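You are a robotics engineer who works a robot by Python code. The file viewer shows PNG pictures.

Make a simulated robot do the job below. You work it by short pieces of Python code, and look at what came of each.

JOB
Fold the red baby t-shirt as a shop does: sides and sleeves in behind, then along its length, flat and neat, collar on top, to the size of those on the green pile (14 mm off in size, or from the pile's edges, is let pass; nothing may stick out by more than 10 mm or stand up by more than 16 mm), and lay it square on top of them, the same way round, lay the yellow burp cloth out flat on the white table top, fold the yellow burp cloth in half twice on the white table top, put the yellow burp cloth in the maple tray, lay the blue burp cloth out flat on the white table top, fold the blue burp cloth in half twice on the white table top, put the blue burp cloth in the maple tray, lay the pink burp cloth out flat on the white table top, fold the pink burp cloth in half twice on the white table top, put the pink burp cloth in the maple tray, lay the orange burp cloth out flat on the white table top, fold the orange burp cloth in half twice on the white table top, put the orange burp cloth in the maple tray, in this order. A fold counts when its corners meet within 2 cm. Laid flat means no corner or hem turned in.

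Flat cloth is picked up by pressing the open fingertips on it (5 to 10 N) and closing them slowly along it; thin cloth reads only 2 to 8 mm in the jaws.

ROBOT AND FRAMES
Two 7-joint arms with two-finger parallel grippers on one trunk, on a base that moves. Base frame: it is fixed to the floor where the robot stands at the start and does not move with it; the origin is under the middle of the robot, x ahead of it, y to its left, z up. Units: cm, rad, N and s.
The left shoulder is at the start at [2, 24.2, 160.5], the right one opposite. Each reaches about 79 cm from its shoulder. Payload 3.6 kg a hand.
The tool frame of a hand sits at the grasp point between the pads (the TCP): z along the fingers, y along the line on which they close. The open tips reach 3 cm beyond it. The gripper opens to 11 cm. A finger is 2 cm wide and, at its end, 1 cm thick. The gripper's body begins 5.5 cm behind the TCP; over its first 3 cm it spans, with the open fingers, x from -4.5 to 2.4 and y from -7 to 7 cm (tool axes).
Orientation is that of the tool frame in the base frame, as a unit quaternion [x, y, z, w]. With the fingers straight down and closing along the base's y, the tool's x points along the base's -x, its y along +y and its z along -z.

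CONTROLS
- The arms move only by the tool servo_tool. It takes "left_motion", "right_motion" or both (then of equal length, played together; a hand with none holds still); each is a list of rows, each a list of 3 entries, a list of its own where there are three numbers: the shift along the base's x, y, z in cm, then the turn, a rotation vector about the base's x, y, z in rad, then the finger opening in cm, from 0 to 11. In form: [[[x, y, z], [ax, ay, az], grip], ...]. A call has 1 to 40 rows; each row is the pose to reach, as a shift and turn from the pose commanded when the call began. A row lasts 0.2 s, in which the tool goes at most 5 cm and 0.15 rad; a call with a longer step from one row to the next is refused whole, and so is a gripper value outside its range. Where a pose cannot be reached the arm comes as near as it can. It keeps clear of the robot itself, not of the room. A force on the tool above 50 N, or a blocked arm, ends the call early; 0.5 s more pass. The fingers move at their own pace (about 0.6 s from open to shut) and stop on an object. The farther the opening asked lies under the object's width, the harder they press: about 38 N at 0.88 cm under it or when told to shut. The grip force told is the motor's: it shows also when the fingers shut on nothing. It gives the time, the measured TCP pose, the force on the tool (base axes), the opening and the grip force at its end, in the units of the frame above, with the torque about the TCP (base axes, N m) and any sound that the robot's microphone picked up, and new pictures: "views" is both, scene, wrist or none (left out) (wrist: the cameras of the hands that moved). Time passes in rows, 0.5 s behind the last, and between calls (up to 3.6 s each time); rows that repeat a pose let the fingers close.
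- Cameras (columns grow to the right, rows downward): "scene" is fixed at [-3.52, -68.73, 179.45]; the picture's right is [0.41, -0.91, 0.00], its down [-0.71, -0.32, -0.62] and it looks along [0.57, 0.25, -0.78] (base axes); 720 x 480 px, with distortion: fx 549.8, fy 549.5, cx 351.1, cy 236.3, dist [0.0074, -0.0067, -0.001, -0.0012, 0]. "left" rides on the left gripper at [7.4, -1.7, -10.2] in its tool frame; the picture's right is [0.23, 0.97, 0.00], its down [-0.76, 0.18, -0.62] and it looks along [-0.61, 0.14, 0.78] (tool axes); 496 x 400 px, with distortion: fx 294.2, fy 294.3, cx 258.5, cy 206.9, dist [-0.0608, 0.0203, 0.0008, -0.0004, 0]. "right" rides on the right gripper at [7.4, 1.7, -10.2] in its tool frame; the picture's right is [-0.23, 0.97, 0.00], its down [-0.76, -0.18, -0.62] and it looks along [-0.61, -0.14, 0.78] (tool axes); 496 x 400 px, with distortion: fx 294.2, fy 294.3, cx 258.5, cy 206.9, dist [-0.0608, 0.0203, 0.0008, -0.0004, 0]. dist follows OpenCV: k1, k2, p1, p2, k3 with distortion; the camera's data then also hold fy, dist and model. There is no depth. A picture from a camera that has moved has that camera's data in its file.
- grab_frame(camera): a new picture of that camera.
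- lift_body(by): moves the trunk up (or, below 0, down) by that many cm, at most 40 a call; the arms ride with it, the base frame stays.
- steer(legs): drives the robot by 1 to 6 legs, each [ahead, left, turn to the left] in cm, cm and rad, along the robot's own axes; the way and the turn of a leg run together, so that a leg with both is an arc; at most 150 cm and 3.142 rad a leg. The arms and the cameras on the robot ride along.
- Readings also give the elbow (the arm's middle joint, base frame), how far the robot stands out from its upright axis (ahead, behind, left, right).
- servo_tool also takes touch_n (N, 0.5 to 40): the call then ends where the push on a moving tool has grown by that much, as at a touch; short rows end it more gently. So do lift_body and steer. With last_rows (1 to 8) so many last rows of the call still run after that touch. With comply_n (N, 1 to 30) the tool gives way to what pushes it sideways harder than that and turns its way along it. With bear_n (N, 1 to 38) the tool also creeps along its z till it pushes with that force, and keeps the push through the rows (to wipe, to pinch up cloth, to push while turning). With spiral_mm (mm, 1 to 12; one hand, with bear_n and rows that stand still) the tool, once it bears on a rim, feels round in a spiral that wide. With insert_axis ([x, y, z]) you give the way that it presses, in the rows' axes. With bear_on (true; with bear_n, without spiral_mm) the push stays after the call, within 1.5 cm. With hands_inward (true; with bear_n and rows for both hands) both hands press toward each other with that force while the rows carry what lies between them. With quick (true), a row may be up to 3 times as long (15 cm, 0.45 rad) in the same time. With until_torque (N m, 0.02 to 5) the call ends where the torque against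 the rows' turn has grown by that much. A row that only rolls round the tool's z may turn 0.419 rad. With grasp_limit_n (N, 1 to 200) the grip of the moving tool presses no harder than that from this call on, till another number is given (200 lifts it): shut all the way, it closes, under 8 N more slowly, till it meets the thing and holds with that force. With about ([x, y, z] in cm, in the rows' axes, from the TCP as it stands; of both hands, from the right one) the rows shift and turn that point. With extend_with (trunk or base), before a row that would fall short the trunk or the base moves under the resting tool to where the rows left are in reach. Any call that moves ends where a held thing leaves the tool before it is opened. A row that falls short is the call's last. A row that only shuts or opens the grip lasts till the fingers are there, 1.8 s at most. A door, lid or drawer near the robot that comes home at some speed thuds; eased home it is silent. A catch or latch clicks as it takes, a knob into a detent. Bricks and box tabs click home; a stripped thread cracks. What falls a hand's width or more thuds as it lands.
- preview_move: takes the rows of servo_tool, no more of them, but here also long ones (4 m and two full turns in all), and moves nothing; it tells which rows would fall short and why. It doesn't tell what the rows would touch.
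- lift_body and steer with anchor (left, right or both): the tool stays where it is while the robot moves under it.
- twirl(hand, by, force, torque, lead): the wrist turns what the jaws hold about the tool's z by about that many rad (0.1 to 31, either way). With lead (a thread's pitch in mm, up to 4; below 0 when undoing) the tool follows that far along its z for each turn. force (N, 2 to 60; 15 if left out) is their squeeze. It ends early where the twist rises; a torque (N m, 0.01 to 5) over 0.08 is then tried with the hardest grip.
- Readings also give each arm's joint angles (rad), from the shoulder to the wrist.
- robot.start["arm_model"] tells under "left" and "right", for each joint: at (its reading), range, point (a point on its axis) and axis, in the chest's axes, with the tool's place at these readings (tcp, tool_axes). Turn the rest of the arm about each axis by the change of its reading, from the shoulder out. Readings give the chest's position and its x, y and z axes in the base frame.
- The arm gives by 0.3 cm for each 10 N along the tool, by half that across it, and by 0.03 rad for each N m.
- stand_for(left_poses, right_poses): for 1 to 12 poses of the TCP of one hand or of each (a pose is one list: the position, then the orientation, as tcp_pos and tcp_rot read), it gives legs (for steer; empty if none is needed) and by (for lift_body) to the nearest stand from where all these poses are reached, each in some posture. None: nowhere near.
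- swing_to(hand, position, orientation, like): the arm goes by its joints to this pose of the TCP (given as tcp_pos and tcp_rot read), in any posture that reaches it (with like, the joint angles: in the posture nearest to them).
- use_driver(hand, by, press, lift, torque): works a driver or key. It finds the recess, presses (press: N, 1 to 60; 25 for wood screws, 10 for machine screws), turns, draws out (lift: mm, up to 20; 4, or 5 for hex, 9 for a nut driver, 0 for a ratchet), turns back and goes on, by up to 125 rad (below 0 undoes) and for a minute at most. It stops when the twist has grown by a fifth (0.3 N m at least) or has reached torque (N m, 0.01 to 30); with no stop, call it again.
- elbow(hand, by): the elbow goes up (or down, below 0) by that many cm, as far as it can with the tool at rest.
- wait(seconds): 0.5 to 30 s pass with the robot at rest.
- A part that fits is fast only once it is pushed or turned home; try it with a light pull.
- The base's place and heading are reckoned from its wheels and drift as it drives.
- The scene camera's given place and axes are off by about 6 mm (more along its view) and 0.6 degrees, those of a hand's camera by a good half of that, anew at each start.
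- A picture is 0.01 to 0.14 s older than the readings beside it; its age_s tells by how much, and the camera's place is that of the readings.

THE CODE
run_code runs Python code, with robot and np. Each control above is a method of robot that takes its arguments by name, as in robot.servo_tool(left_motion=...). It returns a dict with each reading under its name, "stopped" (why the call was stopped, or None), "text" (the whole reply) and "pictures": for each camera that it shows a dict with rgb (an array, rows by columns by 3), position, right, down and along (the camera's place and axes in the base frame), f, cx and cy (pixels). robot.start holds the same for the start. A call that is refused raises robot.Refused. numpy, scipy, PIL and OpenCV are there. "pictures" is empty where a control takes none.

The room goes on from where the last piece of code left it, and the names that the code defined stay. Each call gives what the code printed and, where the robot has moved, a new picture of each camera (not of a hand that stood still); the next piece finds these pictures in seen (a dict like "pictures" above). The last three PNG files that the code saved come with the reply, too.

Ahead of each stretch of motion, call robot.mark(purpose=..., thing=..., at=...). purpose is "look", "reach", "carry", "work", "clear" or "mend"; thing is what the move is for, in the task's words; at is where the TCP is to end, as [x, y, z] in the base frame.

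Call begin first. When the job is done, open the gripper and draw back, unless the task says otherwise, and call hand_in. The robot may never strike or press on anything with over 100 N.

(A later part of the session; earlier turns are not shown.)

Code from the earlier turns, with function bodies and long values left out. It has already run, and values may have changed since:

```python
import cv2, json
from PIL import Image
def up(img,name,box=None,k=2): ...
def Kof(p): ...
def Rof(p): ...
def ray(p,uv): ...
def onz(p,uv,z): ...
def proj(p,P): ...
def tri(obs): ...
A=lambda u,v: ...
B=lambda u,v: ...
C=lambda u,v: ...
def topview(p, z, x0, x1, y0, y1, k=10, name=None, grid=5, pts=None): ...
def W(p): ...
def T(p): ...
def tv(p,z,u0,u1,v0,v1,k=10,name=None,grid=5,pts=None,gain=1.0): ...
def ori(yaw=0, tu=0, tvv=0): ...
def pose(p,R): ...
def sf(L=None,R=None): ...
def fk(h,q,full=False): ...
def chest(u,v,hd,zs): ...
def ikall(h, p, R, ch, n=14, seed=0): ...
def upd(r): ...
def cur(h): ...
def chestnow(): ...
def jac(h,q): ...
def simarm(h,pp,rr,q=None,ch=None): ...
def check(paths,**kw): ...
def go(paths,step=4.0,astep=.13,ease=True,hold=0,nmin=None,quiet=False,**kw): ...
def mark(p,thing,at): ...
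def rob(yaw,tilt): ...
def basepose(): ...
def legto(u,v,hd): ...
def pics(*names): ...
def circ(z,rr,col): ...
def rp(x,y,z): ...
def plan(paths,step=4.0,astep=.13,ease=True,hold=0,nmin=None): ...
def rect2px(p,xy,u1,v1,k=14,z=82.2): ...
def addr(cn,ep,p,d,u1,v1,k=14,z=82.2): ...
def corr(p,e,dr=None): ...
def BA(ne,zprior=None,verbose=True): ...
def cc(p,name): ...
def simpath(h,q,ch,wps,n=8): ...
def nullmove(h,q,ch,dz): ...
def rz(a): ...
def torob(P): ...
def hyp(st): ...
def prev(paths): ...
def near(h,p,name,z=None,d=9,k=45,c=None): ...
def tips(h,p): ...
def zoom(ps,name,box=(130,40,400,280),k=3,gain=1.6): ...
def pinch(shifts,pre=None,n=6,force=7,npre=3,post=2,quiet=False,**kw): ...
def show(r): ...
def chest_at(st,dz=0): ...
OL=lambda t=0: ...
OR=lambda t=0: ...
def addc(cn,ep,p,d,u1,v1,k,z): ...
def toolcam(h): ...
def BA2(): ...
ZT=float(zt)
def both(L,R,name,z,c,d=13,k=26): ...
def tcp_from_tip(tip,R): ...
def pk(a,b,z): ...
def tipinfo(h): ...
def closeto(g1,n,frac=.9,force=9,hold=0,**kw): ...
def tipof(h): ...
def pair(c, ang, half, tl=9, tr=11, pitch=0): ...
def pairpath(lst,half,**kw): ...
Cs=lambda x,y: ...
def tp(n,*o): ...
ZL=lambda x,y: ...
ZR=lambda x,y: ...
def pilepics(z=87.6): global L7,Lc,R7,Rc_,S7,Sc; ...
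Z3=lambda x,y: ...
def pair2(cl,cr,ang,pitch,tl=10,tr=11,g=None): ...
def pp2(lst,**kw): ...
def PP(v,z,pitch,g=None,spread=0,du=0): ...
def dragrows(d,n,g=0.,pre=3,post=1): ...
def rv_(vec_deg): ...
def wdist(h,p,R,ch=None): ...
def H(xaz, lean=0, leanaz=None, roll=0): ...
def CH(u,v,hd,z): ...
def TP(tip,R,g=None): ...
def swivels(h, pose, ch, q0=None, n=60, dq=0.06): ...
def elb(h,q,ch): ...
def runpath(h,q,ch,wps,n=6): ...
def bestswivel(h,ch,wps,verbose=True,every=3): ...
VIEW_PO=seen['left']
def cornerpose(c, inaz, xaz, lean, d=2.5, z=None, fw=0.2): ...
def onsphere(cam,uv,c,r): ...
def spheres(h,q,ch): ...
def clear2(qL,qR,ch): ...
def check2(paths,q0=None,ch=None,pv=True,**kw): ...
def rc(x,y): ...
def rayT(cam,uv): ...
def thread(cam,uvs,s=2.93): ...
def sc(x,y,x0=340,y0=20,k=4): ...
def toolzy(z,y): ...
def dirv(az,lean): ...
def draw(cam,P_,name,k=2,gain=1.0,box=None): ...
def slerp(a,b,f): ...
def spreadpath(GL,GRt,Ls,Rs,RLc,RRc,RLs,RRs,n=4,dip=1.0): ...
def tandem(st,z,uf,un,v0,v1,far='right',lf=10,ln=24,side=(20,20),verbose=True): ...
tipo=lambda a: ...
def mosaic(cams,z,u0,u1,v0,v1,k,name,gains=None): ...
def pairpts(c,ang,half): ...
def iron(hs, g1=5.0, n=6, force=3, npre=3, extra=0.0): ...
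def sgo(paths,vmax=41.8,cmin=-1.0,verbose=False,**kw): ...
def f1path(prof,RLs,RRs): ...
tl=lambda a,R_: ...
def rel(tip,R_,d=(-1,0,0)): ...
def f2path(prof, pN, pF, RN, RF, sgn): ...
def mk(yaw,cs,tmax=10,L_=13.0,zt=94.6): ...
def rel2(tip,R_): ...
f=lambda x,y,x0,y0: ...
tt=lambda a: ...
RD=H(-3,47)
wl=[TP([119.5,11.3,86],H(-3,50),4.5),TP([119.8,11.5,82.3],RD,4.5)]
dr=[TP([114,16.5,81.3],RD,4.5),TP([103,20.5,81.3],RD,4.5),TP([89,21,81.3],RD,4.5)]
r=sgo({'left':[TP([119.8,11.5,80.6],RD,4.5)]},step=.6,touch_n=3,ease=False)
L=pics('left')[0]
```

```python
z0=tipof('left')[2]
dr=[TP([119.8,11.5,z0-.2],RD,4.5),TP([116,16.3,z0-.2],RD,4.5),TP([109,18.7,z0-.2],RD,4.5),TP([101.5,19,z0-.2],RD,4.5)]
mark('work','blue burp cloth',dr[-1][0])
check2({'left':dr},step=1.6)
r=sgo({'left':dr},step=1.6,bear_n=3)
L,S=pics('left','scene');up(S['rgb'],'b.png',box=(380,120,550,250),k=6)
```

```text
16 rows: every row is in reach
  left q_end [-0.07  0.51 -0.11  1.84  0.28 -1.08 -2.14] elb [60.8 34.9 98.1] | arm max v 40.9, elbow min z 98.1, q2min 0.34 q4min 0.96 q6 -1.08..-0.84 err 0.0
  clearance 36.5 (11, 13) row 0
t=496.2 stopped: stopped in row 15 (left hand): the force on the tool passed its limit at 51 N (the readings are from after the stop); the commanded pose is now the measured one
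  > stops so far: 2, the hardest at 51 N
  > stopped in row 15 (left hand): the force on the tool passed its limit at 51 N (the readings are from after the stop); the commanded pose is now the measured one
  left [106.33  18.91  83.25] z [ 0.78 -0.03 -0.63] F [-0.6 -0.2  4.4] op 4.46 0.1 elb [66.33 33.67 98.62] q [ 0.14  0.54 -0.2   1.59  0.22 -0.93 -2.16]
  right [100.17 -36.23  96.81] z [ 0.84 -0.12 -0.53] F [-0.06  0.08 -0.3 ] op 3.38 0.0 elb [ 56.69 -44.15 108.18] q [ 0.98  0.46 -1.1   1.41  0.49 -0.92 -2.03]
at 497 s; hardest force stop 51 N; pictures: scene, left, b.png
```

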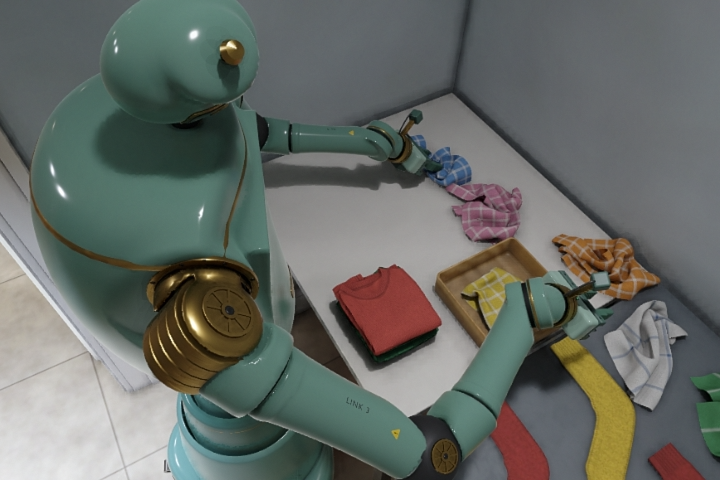

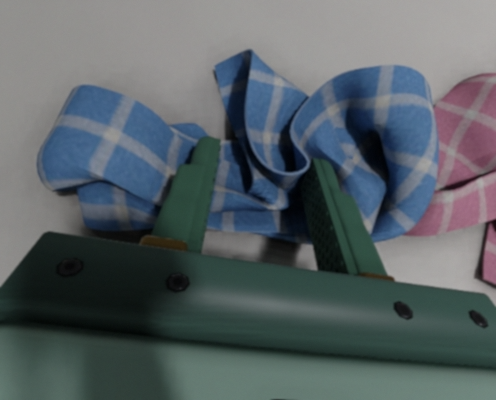

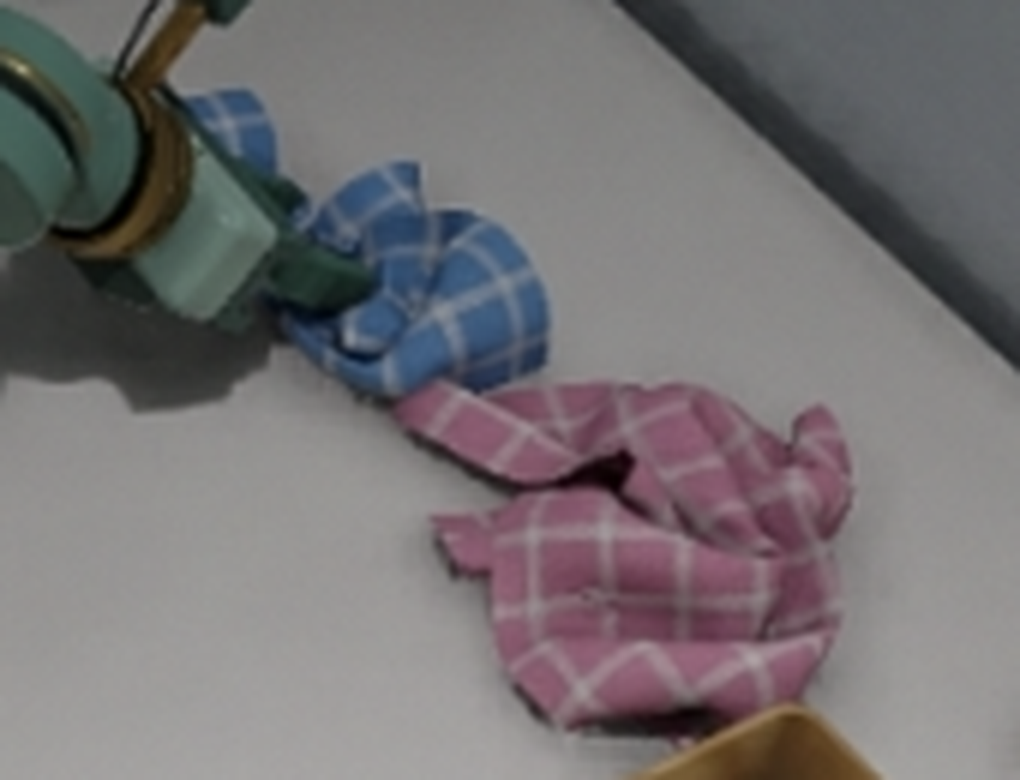

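```python
print(tipof('left'));RD=cur('left')[1]
mark('mend','blue burp cloth',cur('left')[0]+[0,0,.7])
r=sgo({'left':[TP(tipof('left')+[0,0,.8],RD,4.5)]},step=1,quiet=True,vmax=42)
b,hd=basepose();print(b,hd)
r=upd(robot.steer(legs=[[0,0,float(np.radians(10-hd))]],anchor='left'));show(r)
print(basepose(),tipof('left'),tipof('right'))
L,R=pics('left','right')
mosaic([cc(L,'left'),cc(R,'right')],ZT+1.5,98,124,-8,32,19,'a.png',gains=[1.5,1.2])
```

```text
[108.66  18.8   81.37]
[42.93 -0.48] -21.189554190160813
t=503.0 stopped: None
  > stops so far: 2, the hardest at 51 N
  left [106.6   18.3   84.02] z [ 0.77 -0.04 -0.63] F [0.02 0.14 0.4 ] op 4.46 0.1 elb [ 64.72  27.37 102.04] q [ 0.74  0.04 -0.67  0.93  0.23 -0.73 -2.47]
  right [110.66  -2.08  96.7 ] z [ 0.78  0.33 -0.53] F [-0.4 -0.3  0.1] op 3.38 0.1 elb [ 77.33 -30.8  107.85] q [ 0.98  0.46 -1.1   1.41  0.48 -0.91 -2.03]
(array([43.52, -0.18]), np.float64(9.578279408364395)) [108.92  18.17  82.12] [113.02  -1.1   95.12]
at 503 s; pictures: scene, right, left, a.png
```

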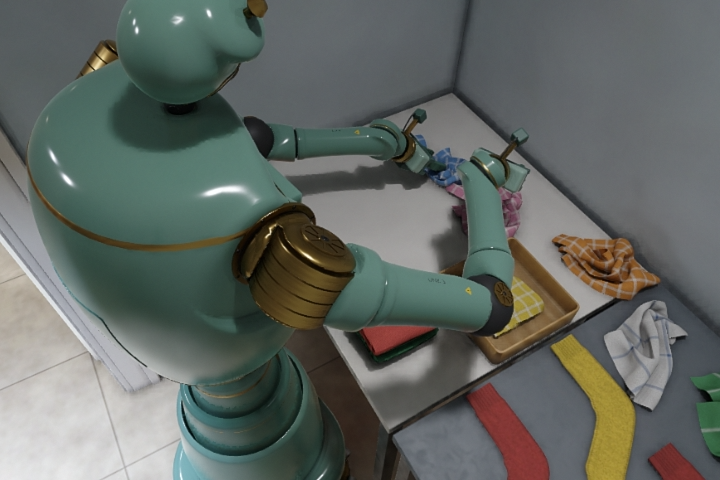

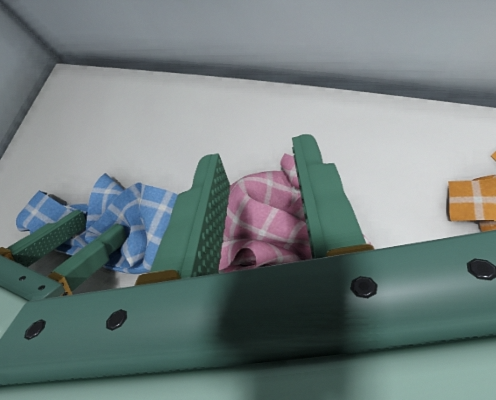

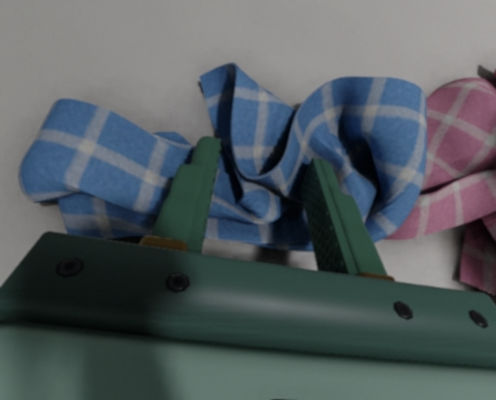

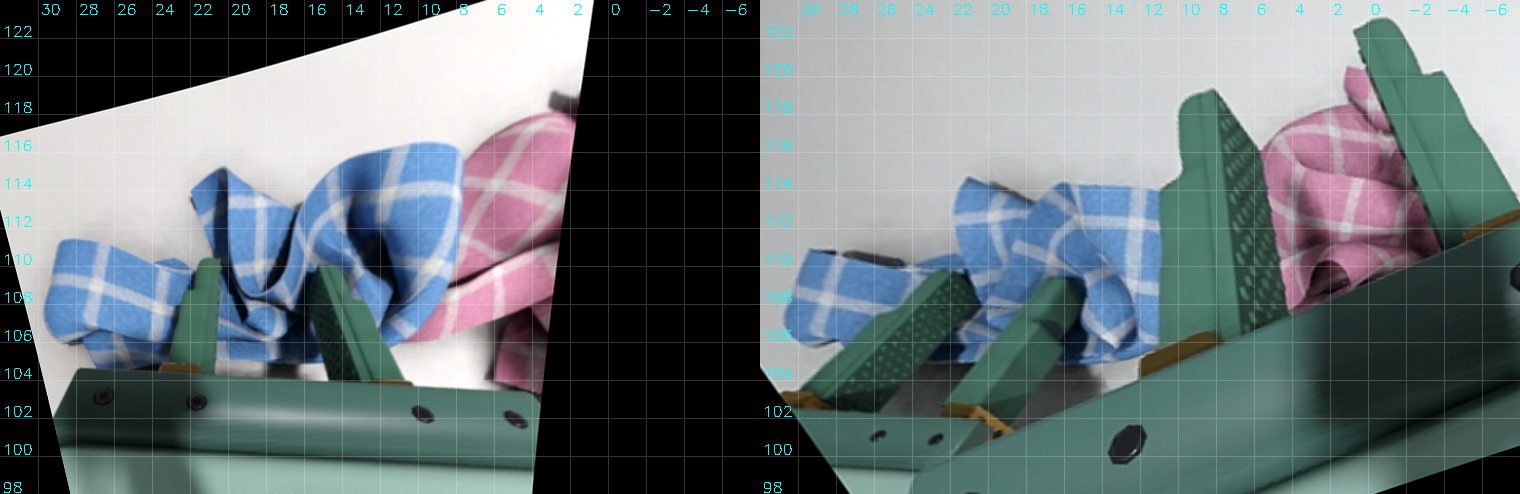

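```python
RH=H(25,36)
wr=[TP([108,2,90],slerp(cur('right')[1],RH,.7),3.0),TP([107.5,3.2,86.5],RH,2.5)]
mark('mend','pink burp cloth',wr[-1][0])
r=sgo({'right':wr},step=2.5)
R=pics('right')[0];zoom([R],'a.png',box=(60,20,420,280),k=3,gain=1.2)
tv(cc(R,'right'),ZT+1.5,98,122,-10,20,28,'b.png',grid=2,gain=1.2);
```

```text
t=505.2 stopped: None
  > stops so far: 2, the hardest at 51 N
  left [106.62  18.29  84.02] z [ 0.77 -0.04 -0.64] F [ 0.58  0.56 -0.1 ] op 4.46 0.1 elb [ 64.72  27.37 102.04] q [ 0.74  0.04 -0.67  0.93  0.23 -0.73 -2.47]
  right [105.63   2.6   88.83] z [ 0.53  0.25 -0.81] F [0.9  0.29 0.5 ] op 2.53 0.1 elb [ 77.86 -24.78 107.96] q [ 1.02  0.28 -1.19  1.22  0.87 -1.17 -2.12]
at 505 s; pictures: scene, right, a.png, b.png
```

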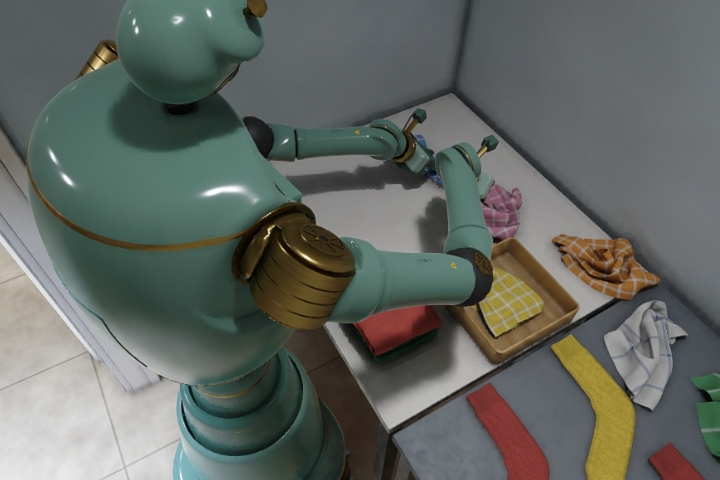

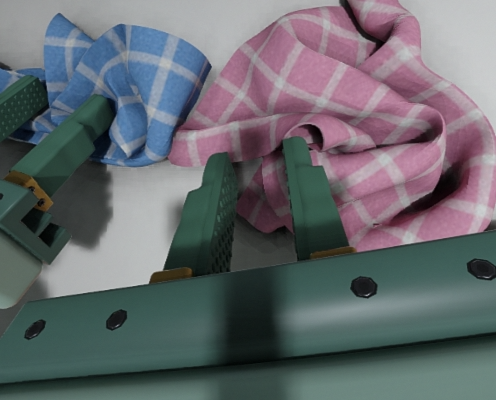

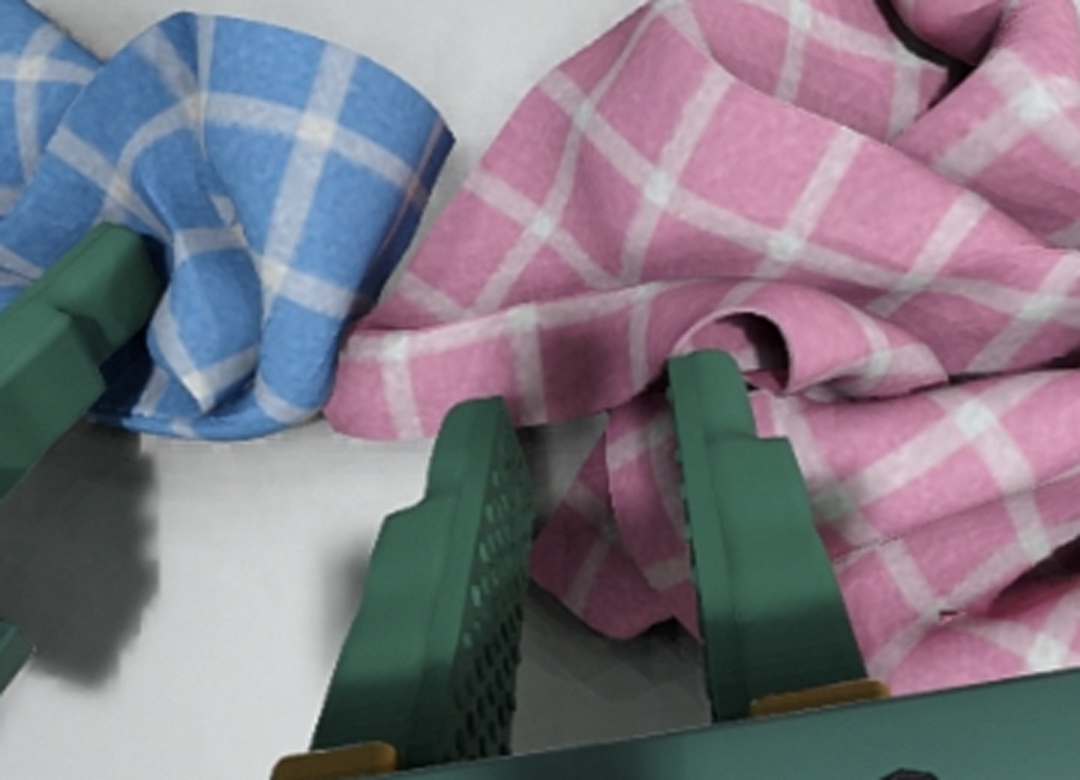

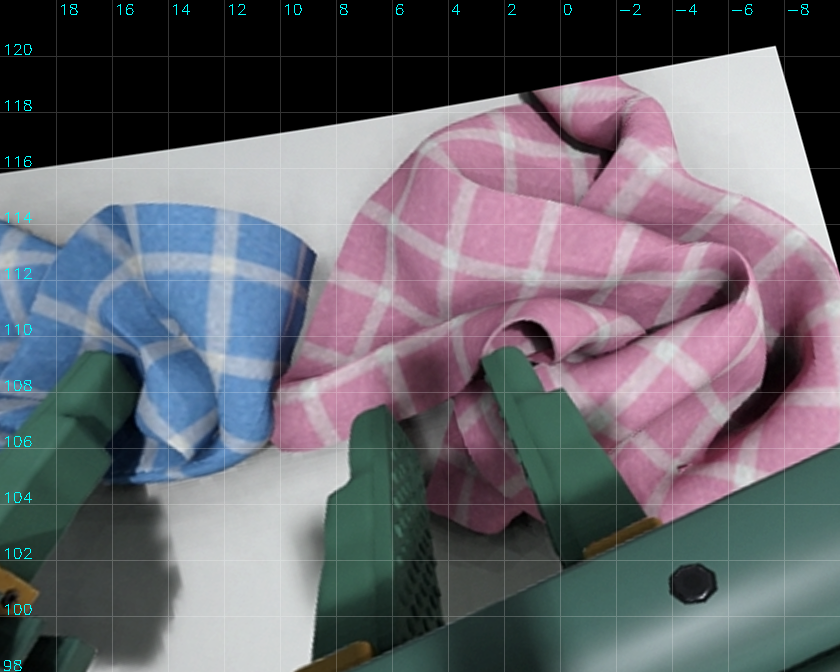

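```python
r=sgo({'right':[TP([109.2,5.0,82.6],RH,1.5)]},step=1.5,quiet=True)
r=sgo({'right':[TP([109.2,5.0,80.4],RH,1.5)]},step=.5,touch_n=4,ease=False,quiet=True)
r=sgo({'left':[TP([108.8,18.3,81.0],RD,4.5)]},step=.4,touch_n=3,ease=False,quiet=True)
print(tipof('left'),tipof('right'))
r=upd(robot.wait(seconds=.5));show(r)
```

```text
t=508.6 stopped: stopped in row 5 (right hand): the force on the tool changed by as much as was asked; the commanded pose now lies on the row's line, as far along as the tool got
  > stops so far: 2, the hardest at 51 N
  > stopped in row 5 (right hand): the force on the tool changed by as much as was asked; the commanded pose now lies on the row's line, as far along as the tool got
  left [106.59  18.3   84.05] z [ 0.77 -0.04 -0.64] F [0.2 0.4 0.6] op 4.46 0.0 elb [ 64.72  27.37 102.04] q [ 0.74  0.04 -0.67  0.93  0.23 -0.73 -2.47]
  right [107.58   4.23  83.34] z [ 0.53  0.25 -0.81] F [ 0.59 -1.3   0.6 ] op 1.47 0.1 elb [ 77.64 -19.85 107.51] q [ 1.02  0.11 -1.23  0.84  0.81 -0.9  -2.29]
t=510.1 stopped: stopped in row 3 (left hand): the force on the tool changed by as much as was asked; the commanded pose now lies on the row's line, as far along as the tool got
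  > stops so far: 2, the hardest at 51 N
  > stopped in row 3 (left hand): the force on the tool changed by as much as was asked; the commanded pose now lies on the row's line, as far along as the tool got
  left [106.67  18.26  83.24] z [ 0.78 -0.03 -0.63] F [ 1.08 -0.45  1.9 ] op 4.46 0.1 elb [ 64.67  27.12 101.92] q [ 0.74  0.03 -0.68  0.9   0.18 -0.69 -2.45]
  right [107.6    4.24  83.32] z [ 0.53  0.25 -0.81] F [0.19 1.26 0.9 ] op 1.47 0.2 elb [ 77.64 -19.85 107.51] q [ 1.02  0.11 -1.23  0.84  0.81 -0.9  -2.29]
[109.01  18.15  81.36] [109.21   4.98  80.89]
t=510.6 stopped: None
  > stops so far: 2, the hardest at 51 N
  left [106.68  18.25  83.24] z [ 0.78 -0.03 -0.63] F [0.22 0.04 1.9 ] op 4.46 0.1 elb [ 64.67  27.12 101.92] q [ 0.74  0.03 -0.68  0.9   0.18 -0.69 -2.45]
  right [107.61   4.24  83.32] z [ 0.53  0.25 -0.81] F [0.78 0.45 0.  ] op 1.47 0.0 elb [ 77.64 -19.85 107.51] q [ 1.02  0.11 -1.23  0.84  0.81 -0.9  -2.29]
at 511 s; pictures: scene, right, left
```

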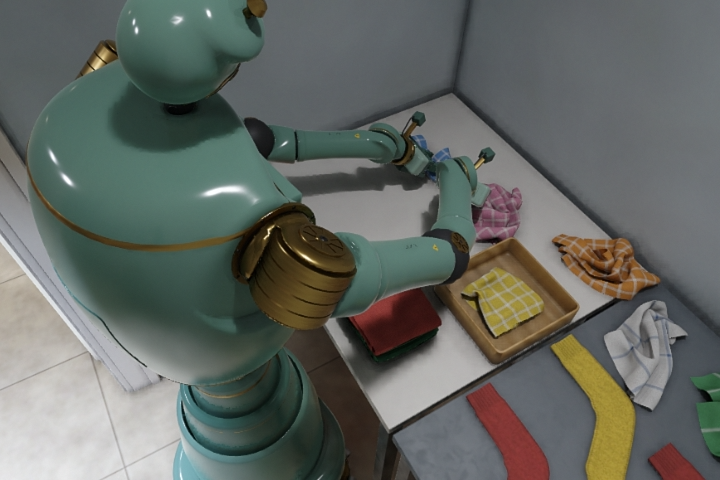

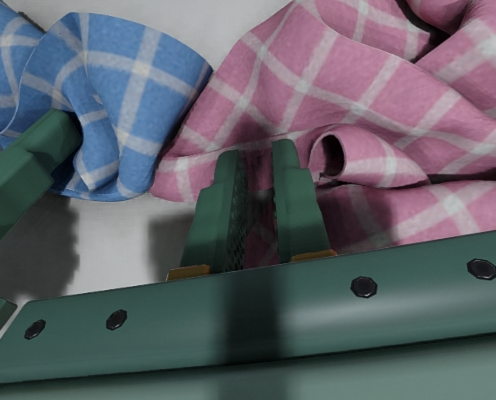

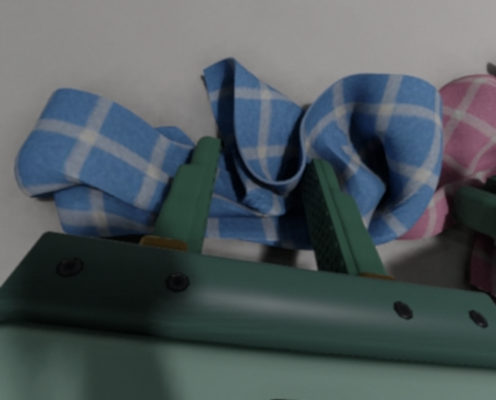

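```python
r=upd(robot.servo_tool(right_motion=[[[0,0,-.12],[0,0,0],1.5]]*2,views='none'));print(T(r['right_force']))
z0=tipof('left')[2]
mark('work','blue burp cloth',[102,22,83.2])
r=sgo({'left':[TP([106.5,21.5,z0-.03],RD,4.5),TP([103,23,z0-.03],RD,4.5)]},step=1.2,touch_n=15)
L,R=pics('left','right')
```

```text
[ 0.59 -0.8   2.6 ]
t=514.9 stopped: None
  > stops so far: 2, the hardest at 51 N
  left [100.84  23.04  83.32] z [ 0.78 -0.03 -0.63] F [ 1.12 -0.67  0.9 ] op 4.46 0.1 elb [58.97 32.6  98.78] q [ 0.54  0.25 -0.66  1.3   0.28 -0.83 -2.43]
  right [107.61   4.28  83.29] z [ 0.54  0.25 -0.81] F [-0.37  0.84  2.  ] op 1.46 0.1 elb [ 77.77 -19.45 107.46] q [ 1.02  0.11 -1.23  0.83  0.81 -0.89 -2.29]
at 515 s; pictures: scene, left
```

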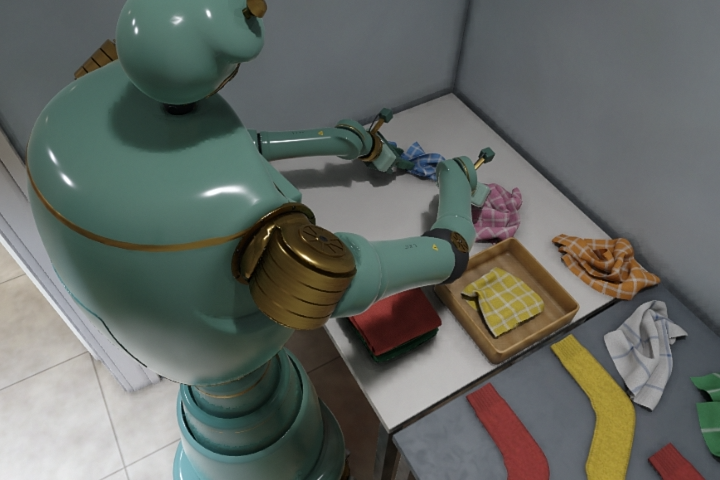

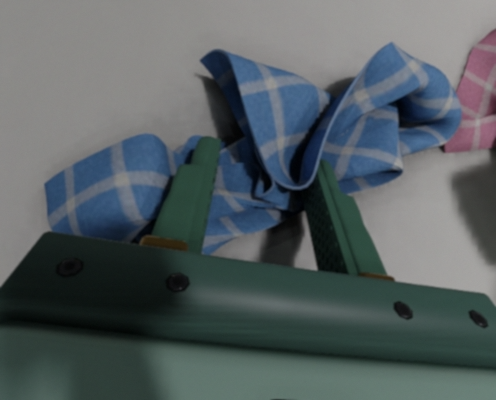

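```python
zoom([R],'a.png',box=(0,0,330,260),k=4,gain=1.2)
```

```text
at 515 s; pictures: a.png
```

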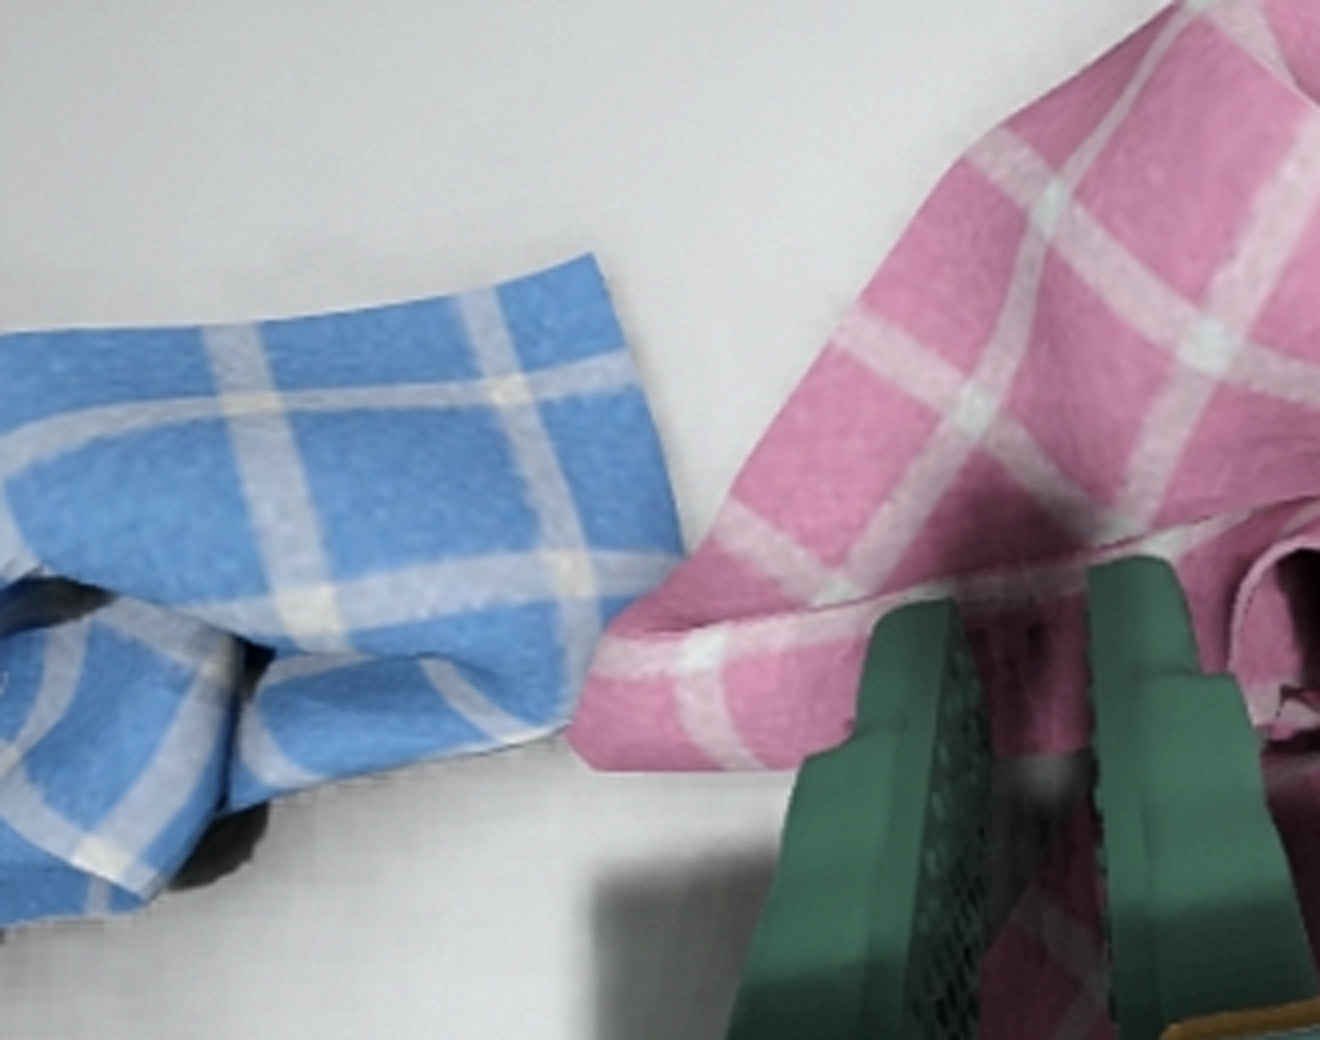

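```python
z0=tipof('left')[2]
RD2=rv_([0,0,12])*RD
dr=[TP([99.5,23.5,z0-.08],slerp(RD,RD2,.5),4.5),TP([96,23.5,z0-.08],RD2,4.5)]
check2({'left':dr},step=1.2)
r=sgo({'left':dr},step=1.2,touch_n=15)
L,R=pics('left','right');zoom([R],'a.png',box=(0,0,330,300),k=3,gain=1.2)
```

```text
8 rows: every row is in reach
  left q_end [ 0.28  0.19 -0.53  1.58  0.02 -1.05 -2.18] elb [51.8 30.2 95.7] | arm max v 38.6, elbow min z 95.7, q2min 0.19 q4min 1.30 q6 -1.05..-0.83 err 0.0
  clearance 8.2 (20, 13) row 0
t=518.3 stopped: None
  > stops so far: 2, the hardest at 51 N
  left [93.49 23.31 83.38] z [ 0.77  0.12 -0.63] F [ 2.11 -1.18  2.7 ] op 4.42 0.0 elb [51.63 30.29 95.38] q [ 0.27  0.19 -0.52  1.59  0.03 -1.05 -2.19]
  right [107.57   4.34  83.36] z [ 0.54  0.25 -0.81] F [-1.37  1.35  2.6 ] op 1.43 0.1 elb [ 77.85 -19.51 107.66] q [ 1.02  0.11 -1.23  0.83  0.81 -0.89 -2.29]
at 518 s; pictures: scene, left, a.png
```

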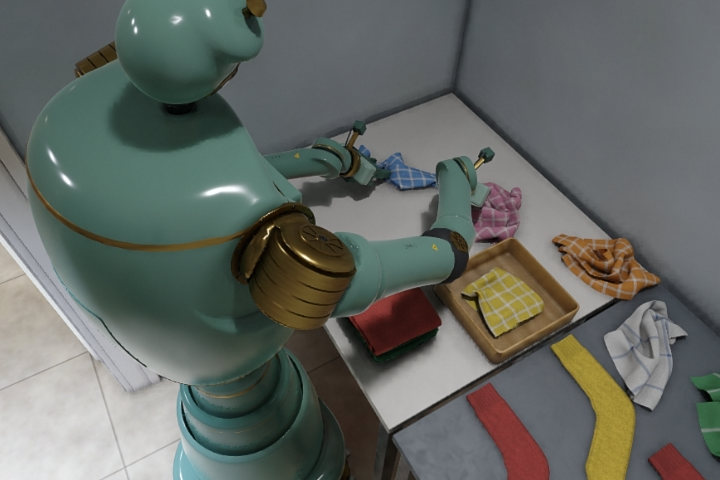

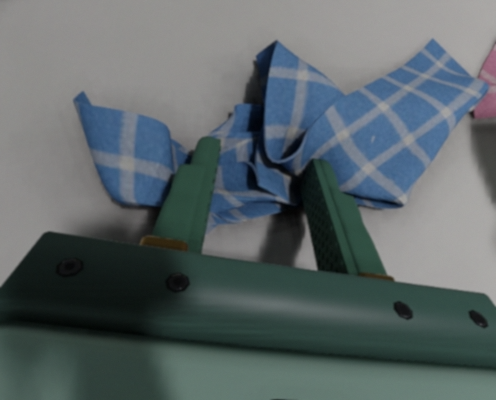

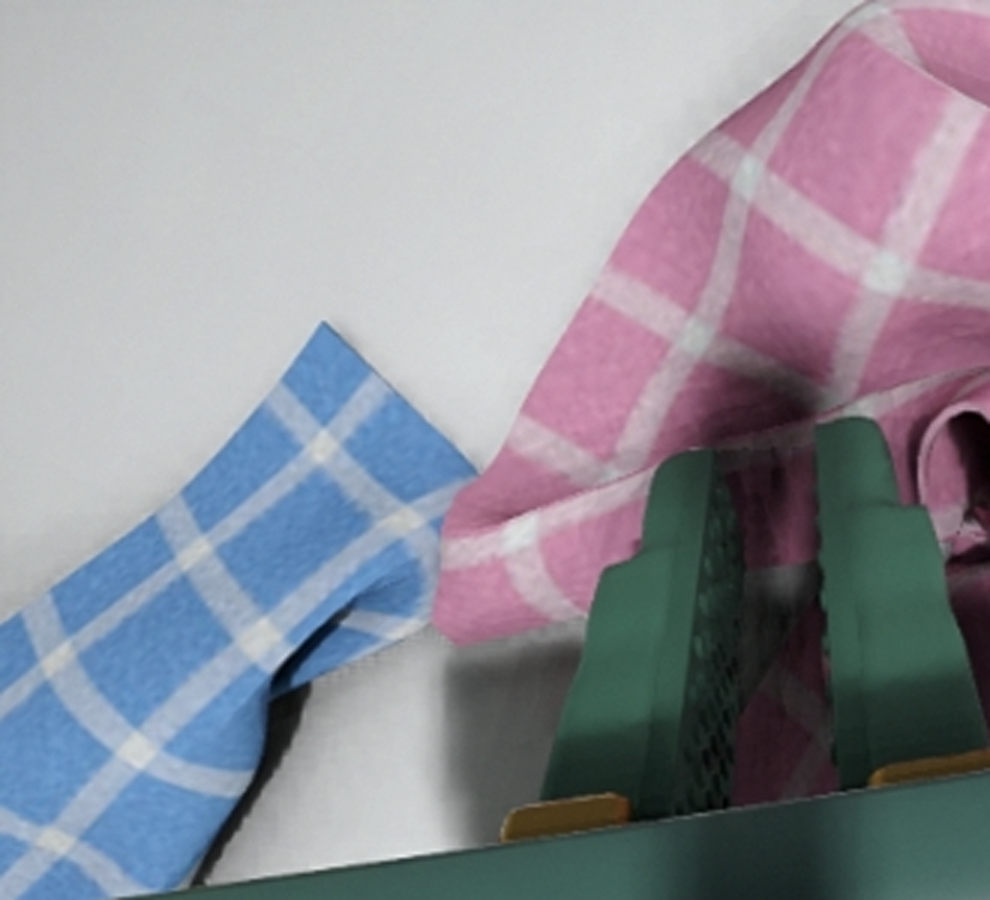

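```python
Image.fromarray(np.hstack([cv2.resize(np.clip(L['rgb'][30:130,400:496]*1.7,0,255).astype(np.uint8),None,fx=8,fy=8,interpolation=cv2.INTER_CUBIC),cv2.resize(np.clip(R['rgb'][140:240,100:200]*1.3,0,255).astype(np.uint8),None,fx=8,fy=8,interpolation=cv2.INTER_CUBIC)])).save('a.png')
zoom([VIEW_PO],'b.png',box=(0,0,496,400),k=3,gain=1.4)
```

```text
at 518 s; pictures: a.png, b.png
```

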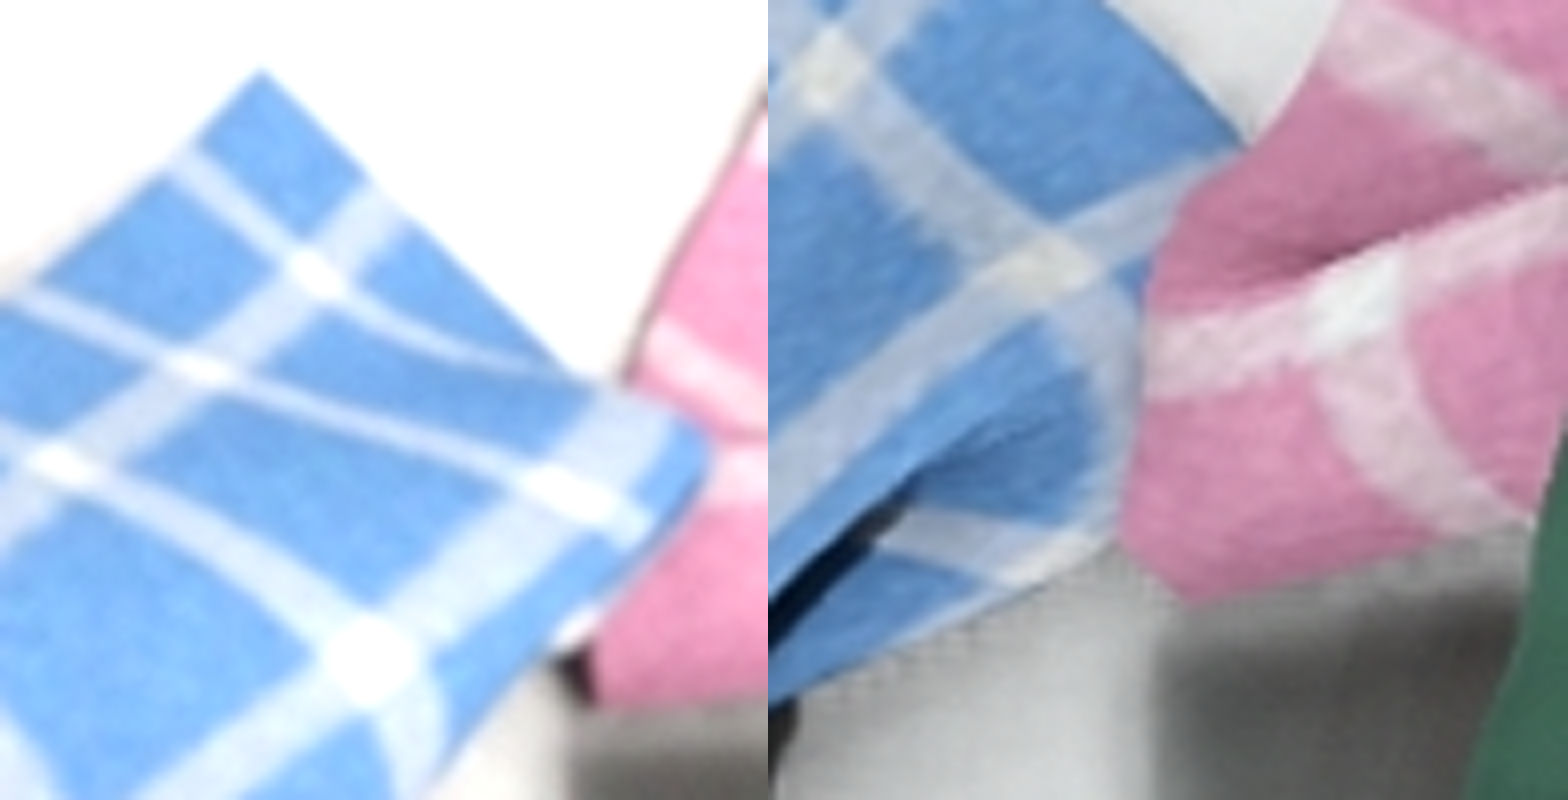

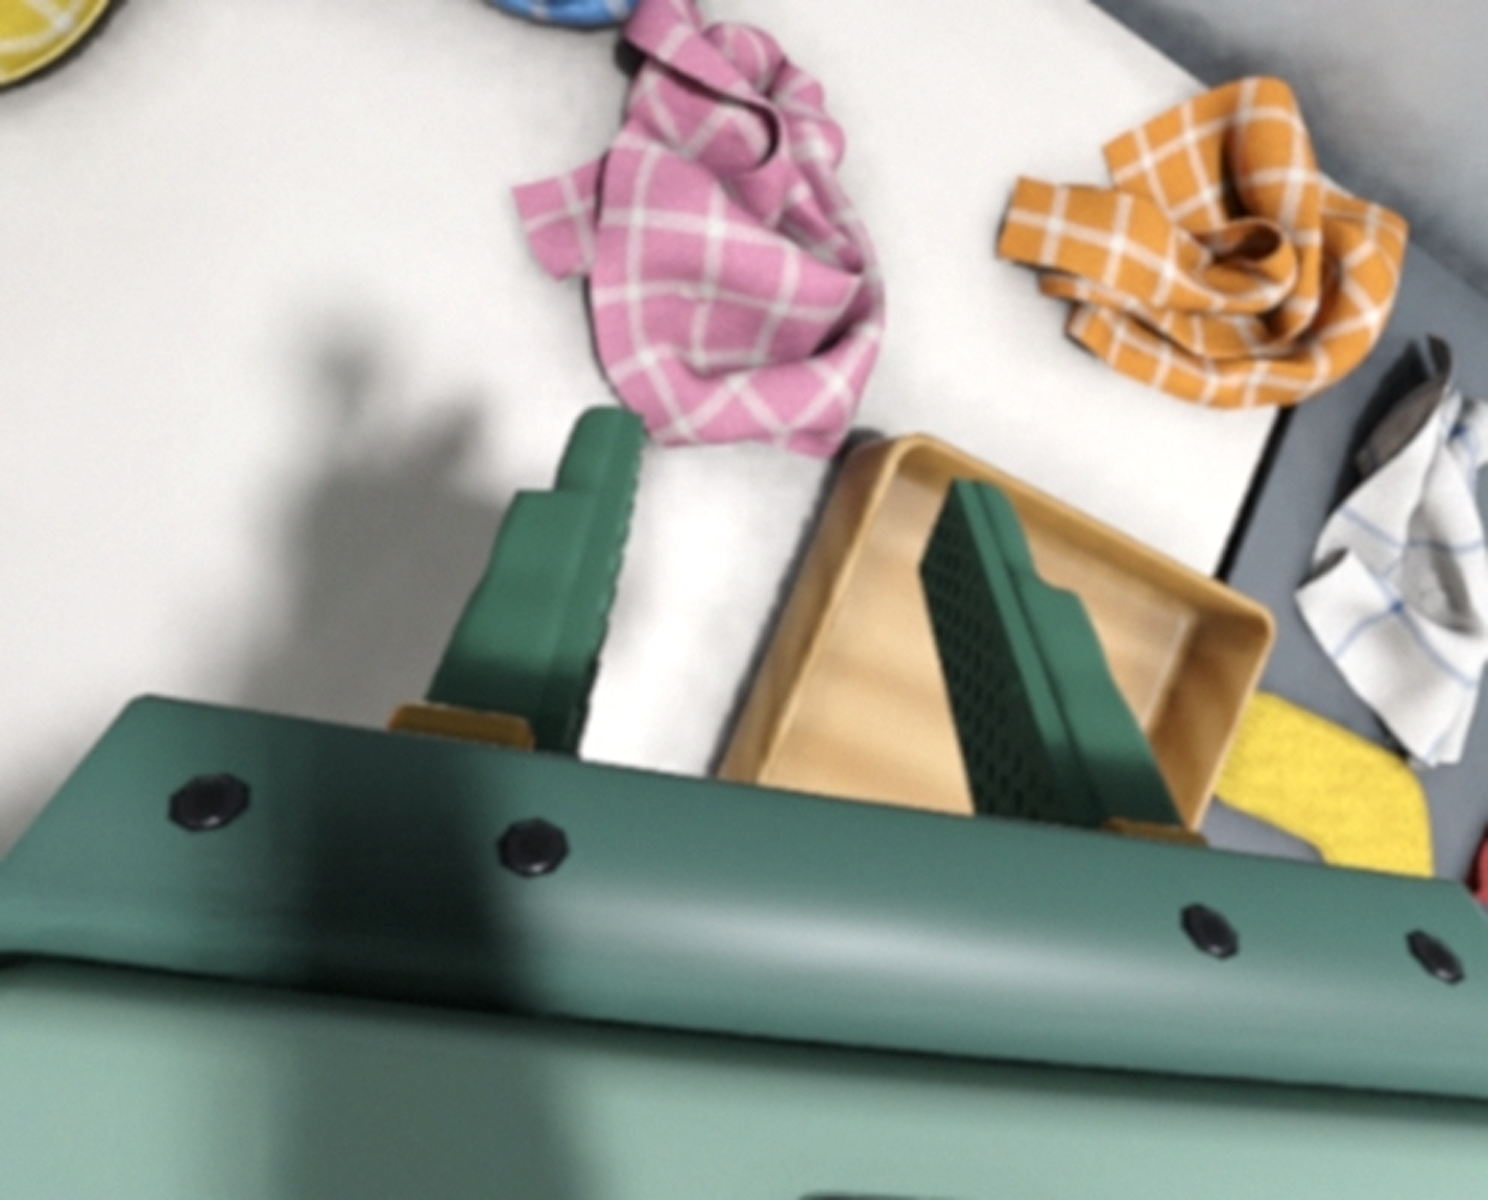

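```python
z0=tipof('left')[2]
dr=[TP([92.5,24.5,z0-.08],RD2,4.5),TP([89.5,25,z0-.08],rv_([0,0,8])*RD2,4.5)]
check2({'left':dr},step=1.2)
r=sgo({'left':dr},step=1.2,touch_n=12)
L,R=pics('left','right');zoom([R],'a.png',box=(0,50,330,300),k=3,gain=1.2)
```

```text
8 rows: every row is in reach
  left q_end [ 0.07  0.17 -0.46  1.79 -0.12 -1.16 -2.06] elb [45.6 28.7 94.5] | arm max v 37.3, elbow min z 94.5, q2min 0.17 q4min 1.61 q6 -1.16..-1.05 err 0.0
  clearance 11.2 (20, 13) row 0
t=521.6 stopped: None
  > stops so far: 2, the hardest at 51 N
  left [87.18 24.3  83.02] z [ 0.74  0.23 -0.63] F [-0.08  0.44  0.  ] op 4.47 0.1 elb [45.55 28.35 94.5 ] q [ 0.07  0.16 -0.45  1.79 -0.12 -1.16 -2.08]
  right [107.59   4.33  83.35] z [ 0.54  0.25 -0.81] F [-0.38  0.34  4.  ] op 1.44 0.0 elb [ 77.74 -19.91 107.54] q [ 1.02  0.11 -1.23  0.84  0.81 -0.89 -2.29]
at 522 s; pictures: scene, left, a.png
```

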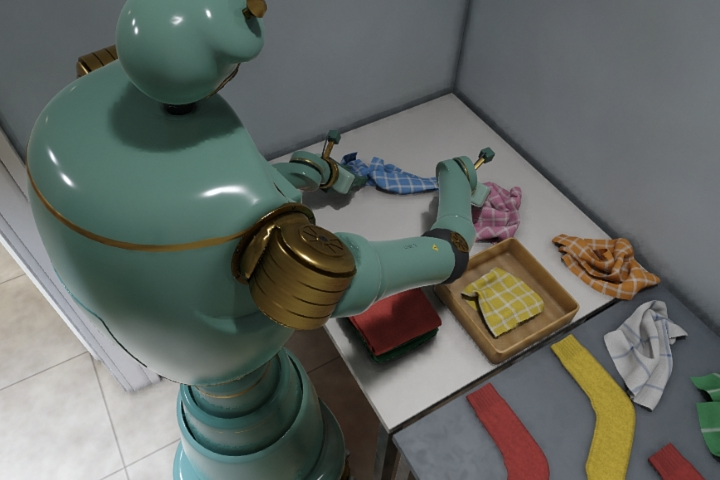

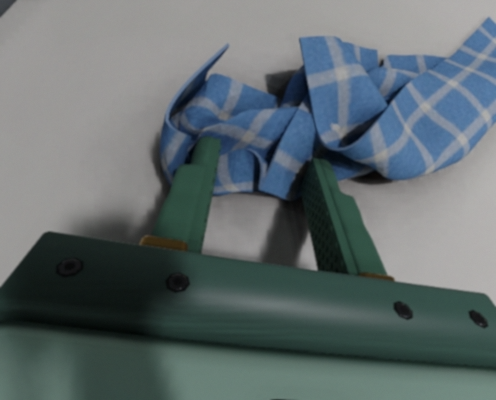

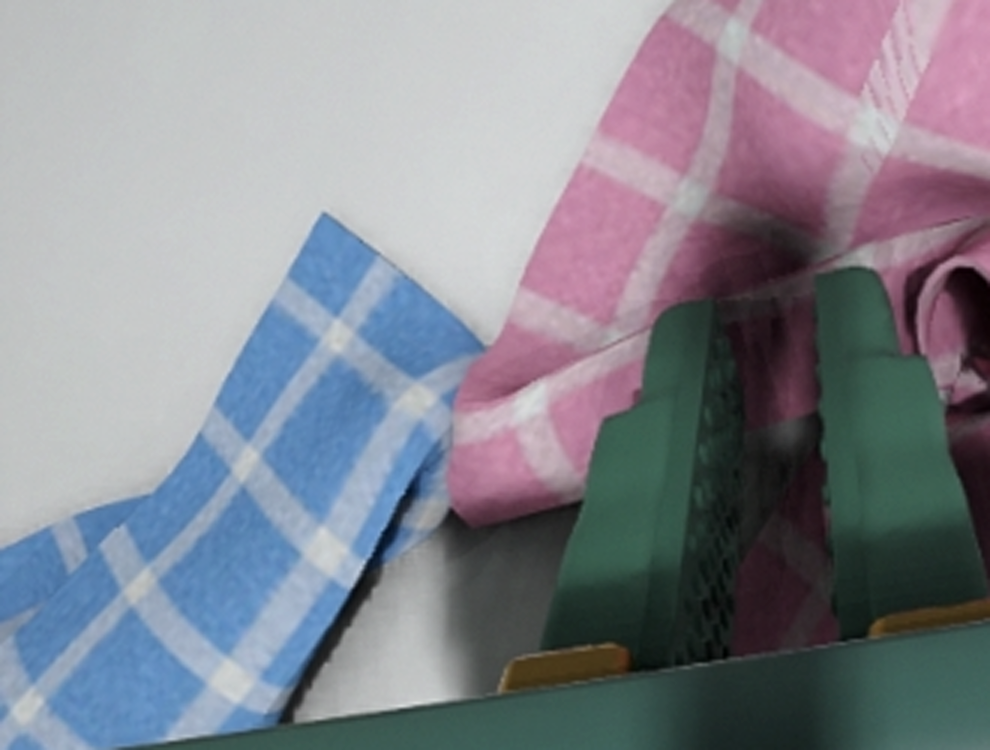

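```python
LA=L
RV=H(10,30)
wl=[TP(tipof('left')+[-.5,0,4],cur('left')[1],4.0),TP([92,24,88.5],RV,3.4)]
mark('reach','blue burp cloth',wl[-1][0])
r=sgo({'left':wl},step=2)
L,S=pics('left','scene');zoom([L],'a.png',box=(100,0,496,290),k=3,gain=1.6)
up(S['rgb'],'b.png',box=(330,130,470,220),k=8)
```

```text
t=523.9 stopped: None
  > stops so far: 2, the hardest at 51 N
  left [90.62 23.72 91.15] z [ 0.5   0.09 -0.86] F [ 0.39 -0.7  -0.3 ] op 3.46 0.0 elb [54.79 24.52 96.02] q [ 0.34 -0.03 -0.24  1.84  0.52 -1.92 -2.29]
  right [107.6    4.32  83.35] z [ 0.54  0.25 -0.81] F [-0.66  0.38  1.8 ] op 1.44 0.2 elb [ 77.74 -19.91 107.54] q [ 1.02  0.11 -1.23  0.84  0.81 -0.89 -2.29]
at 524 s; pictures: scene, left, a.png, b.png
```

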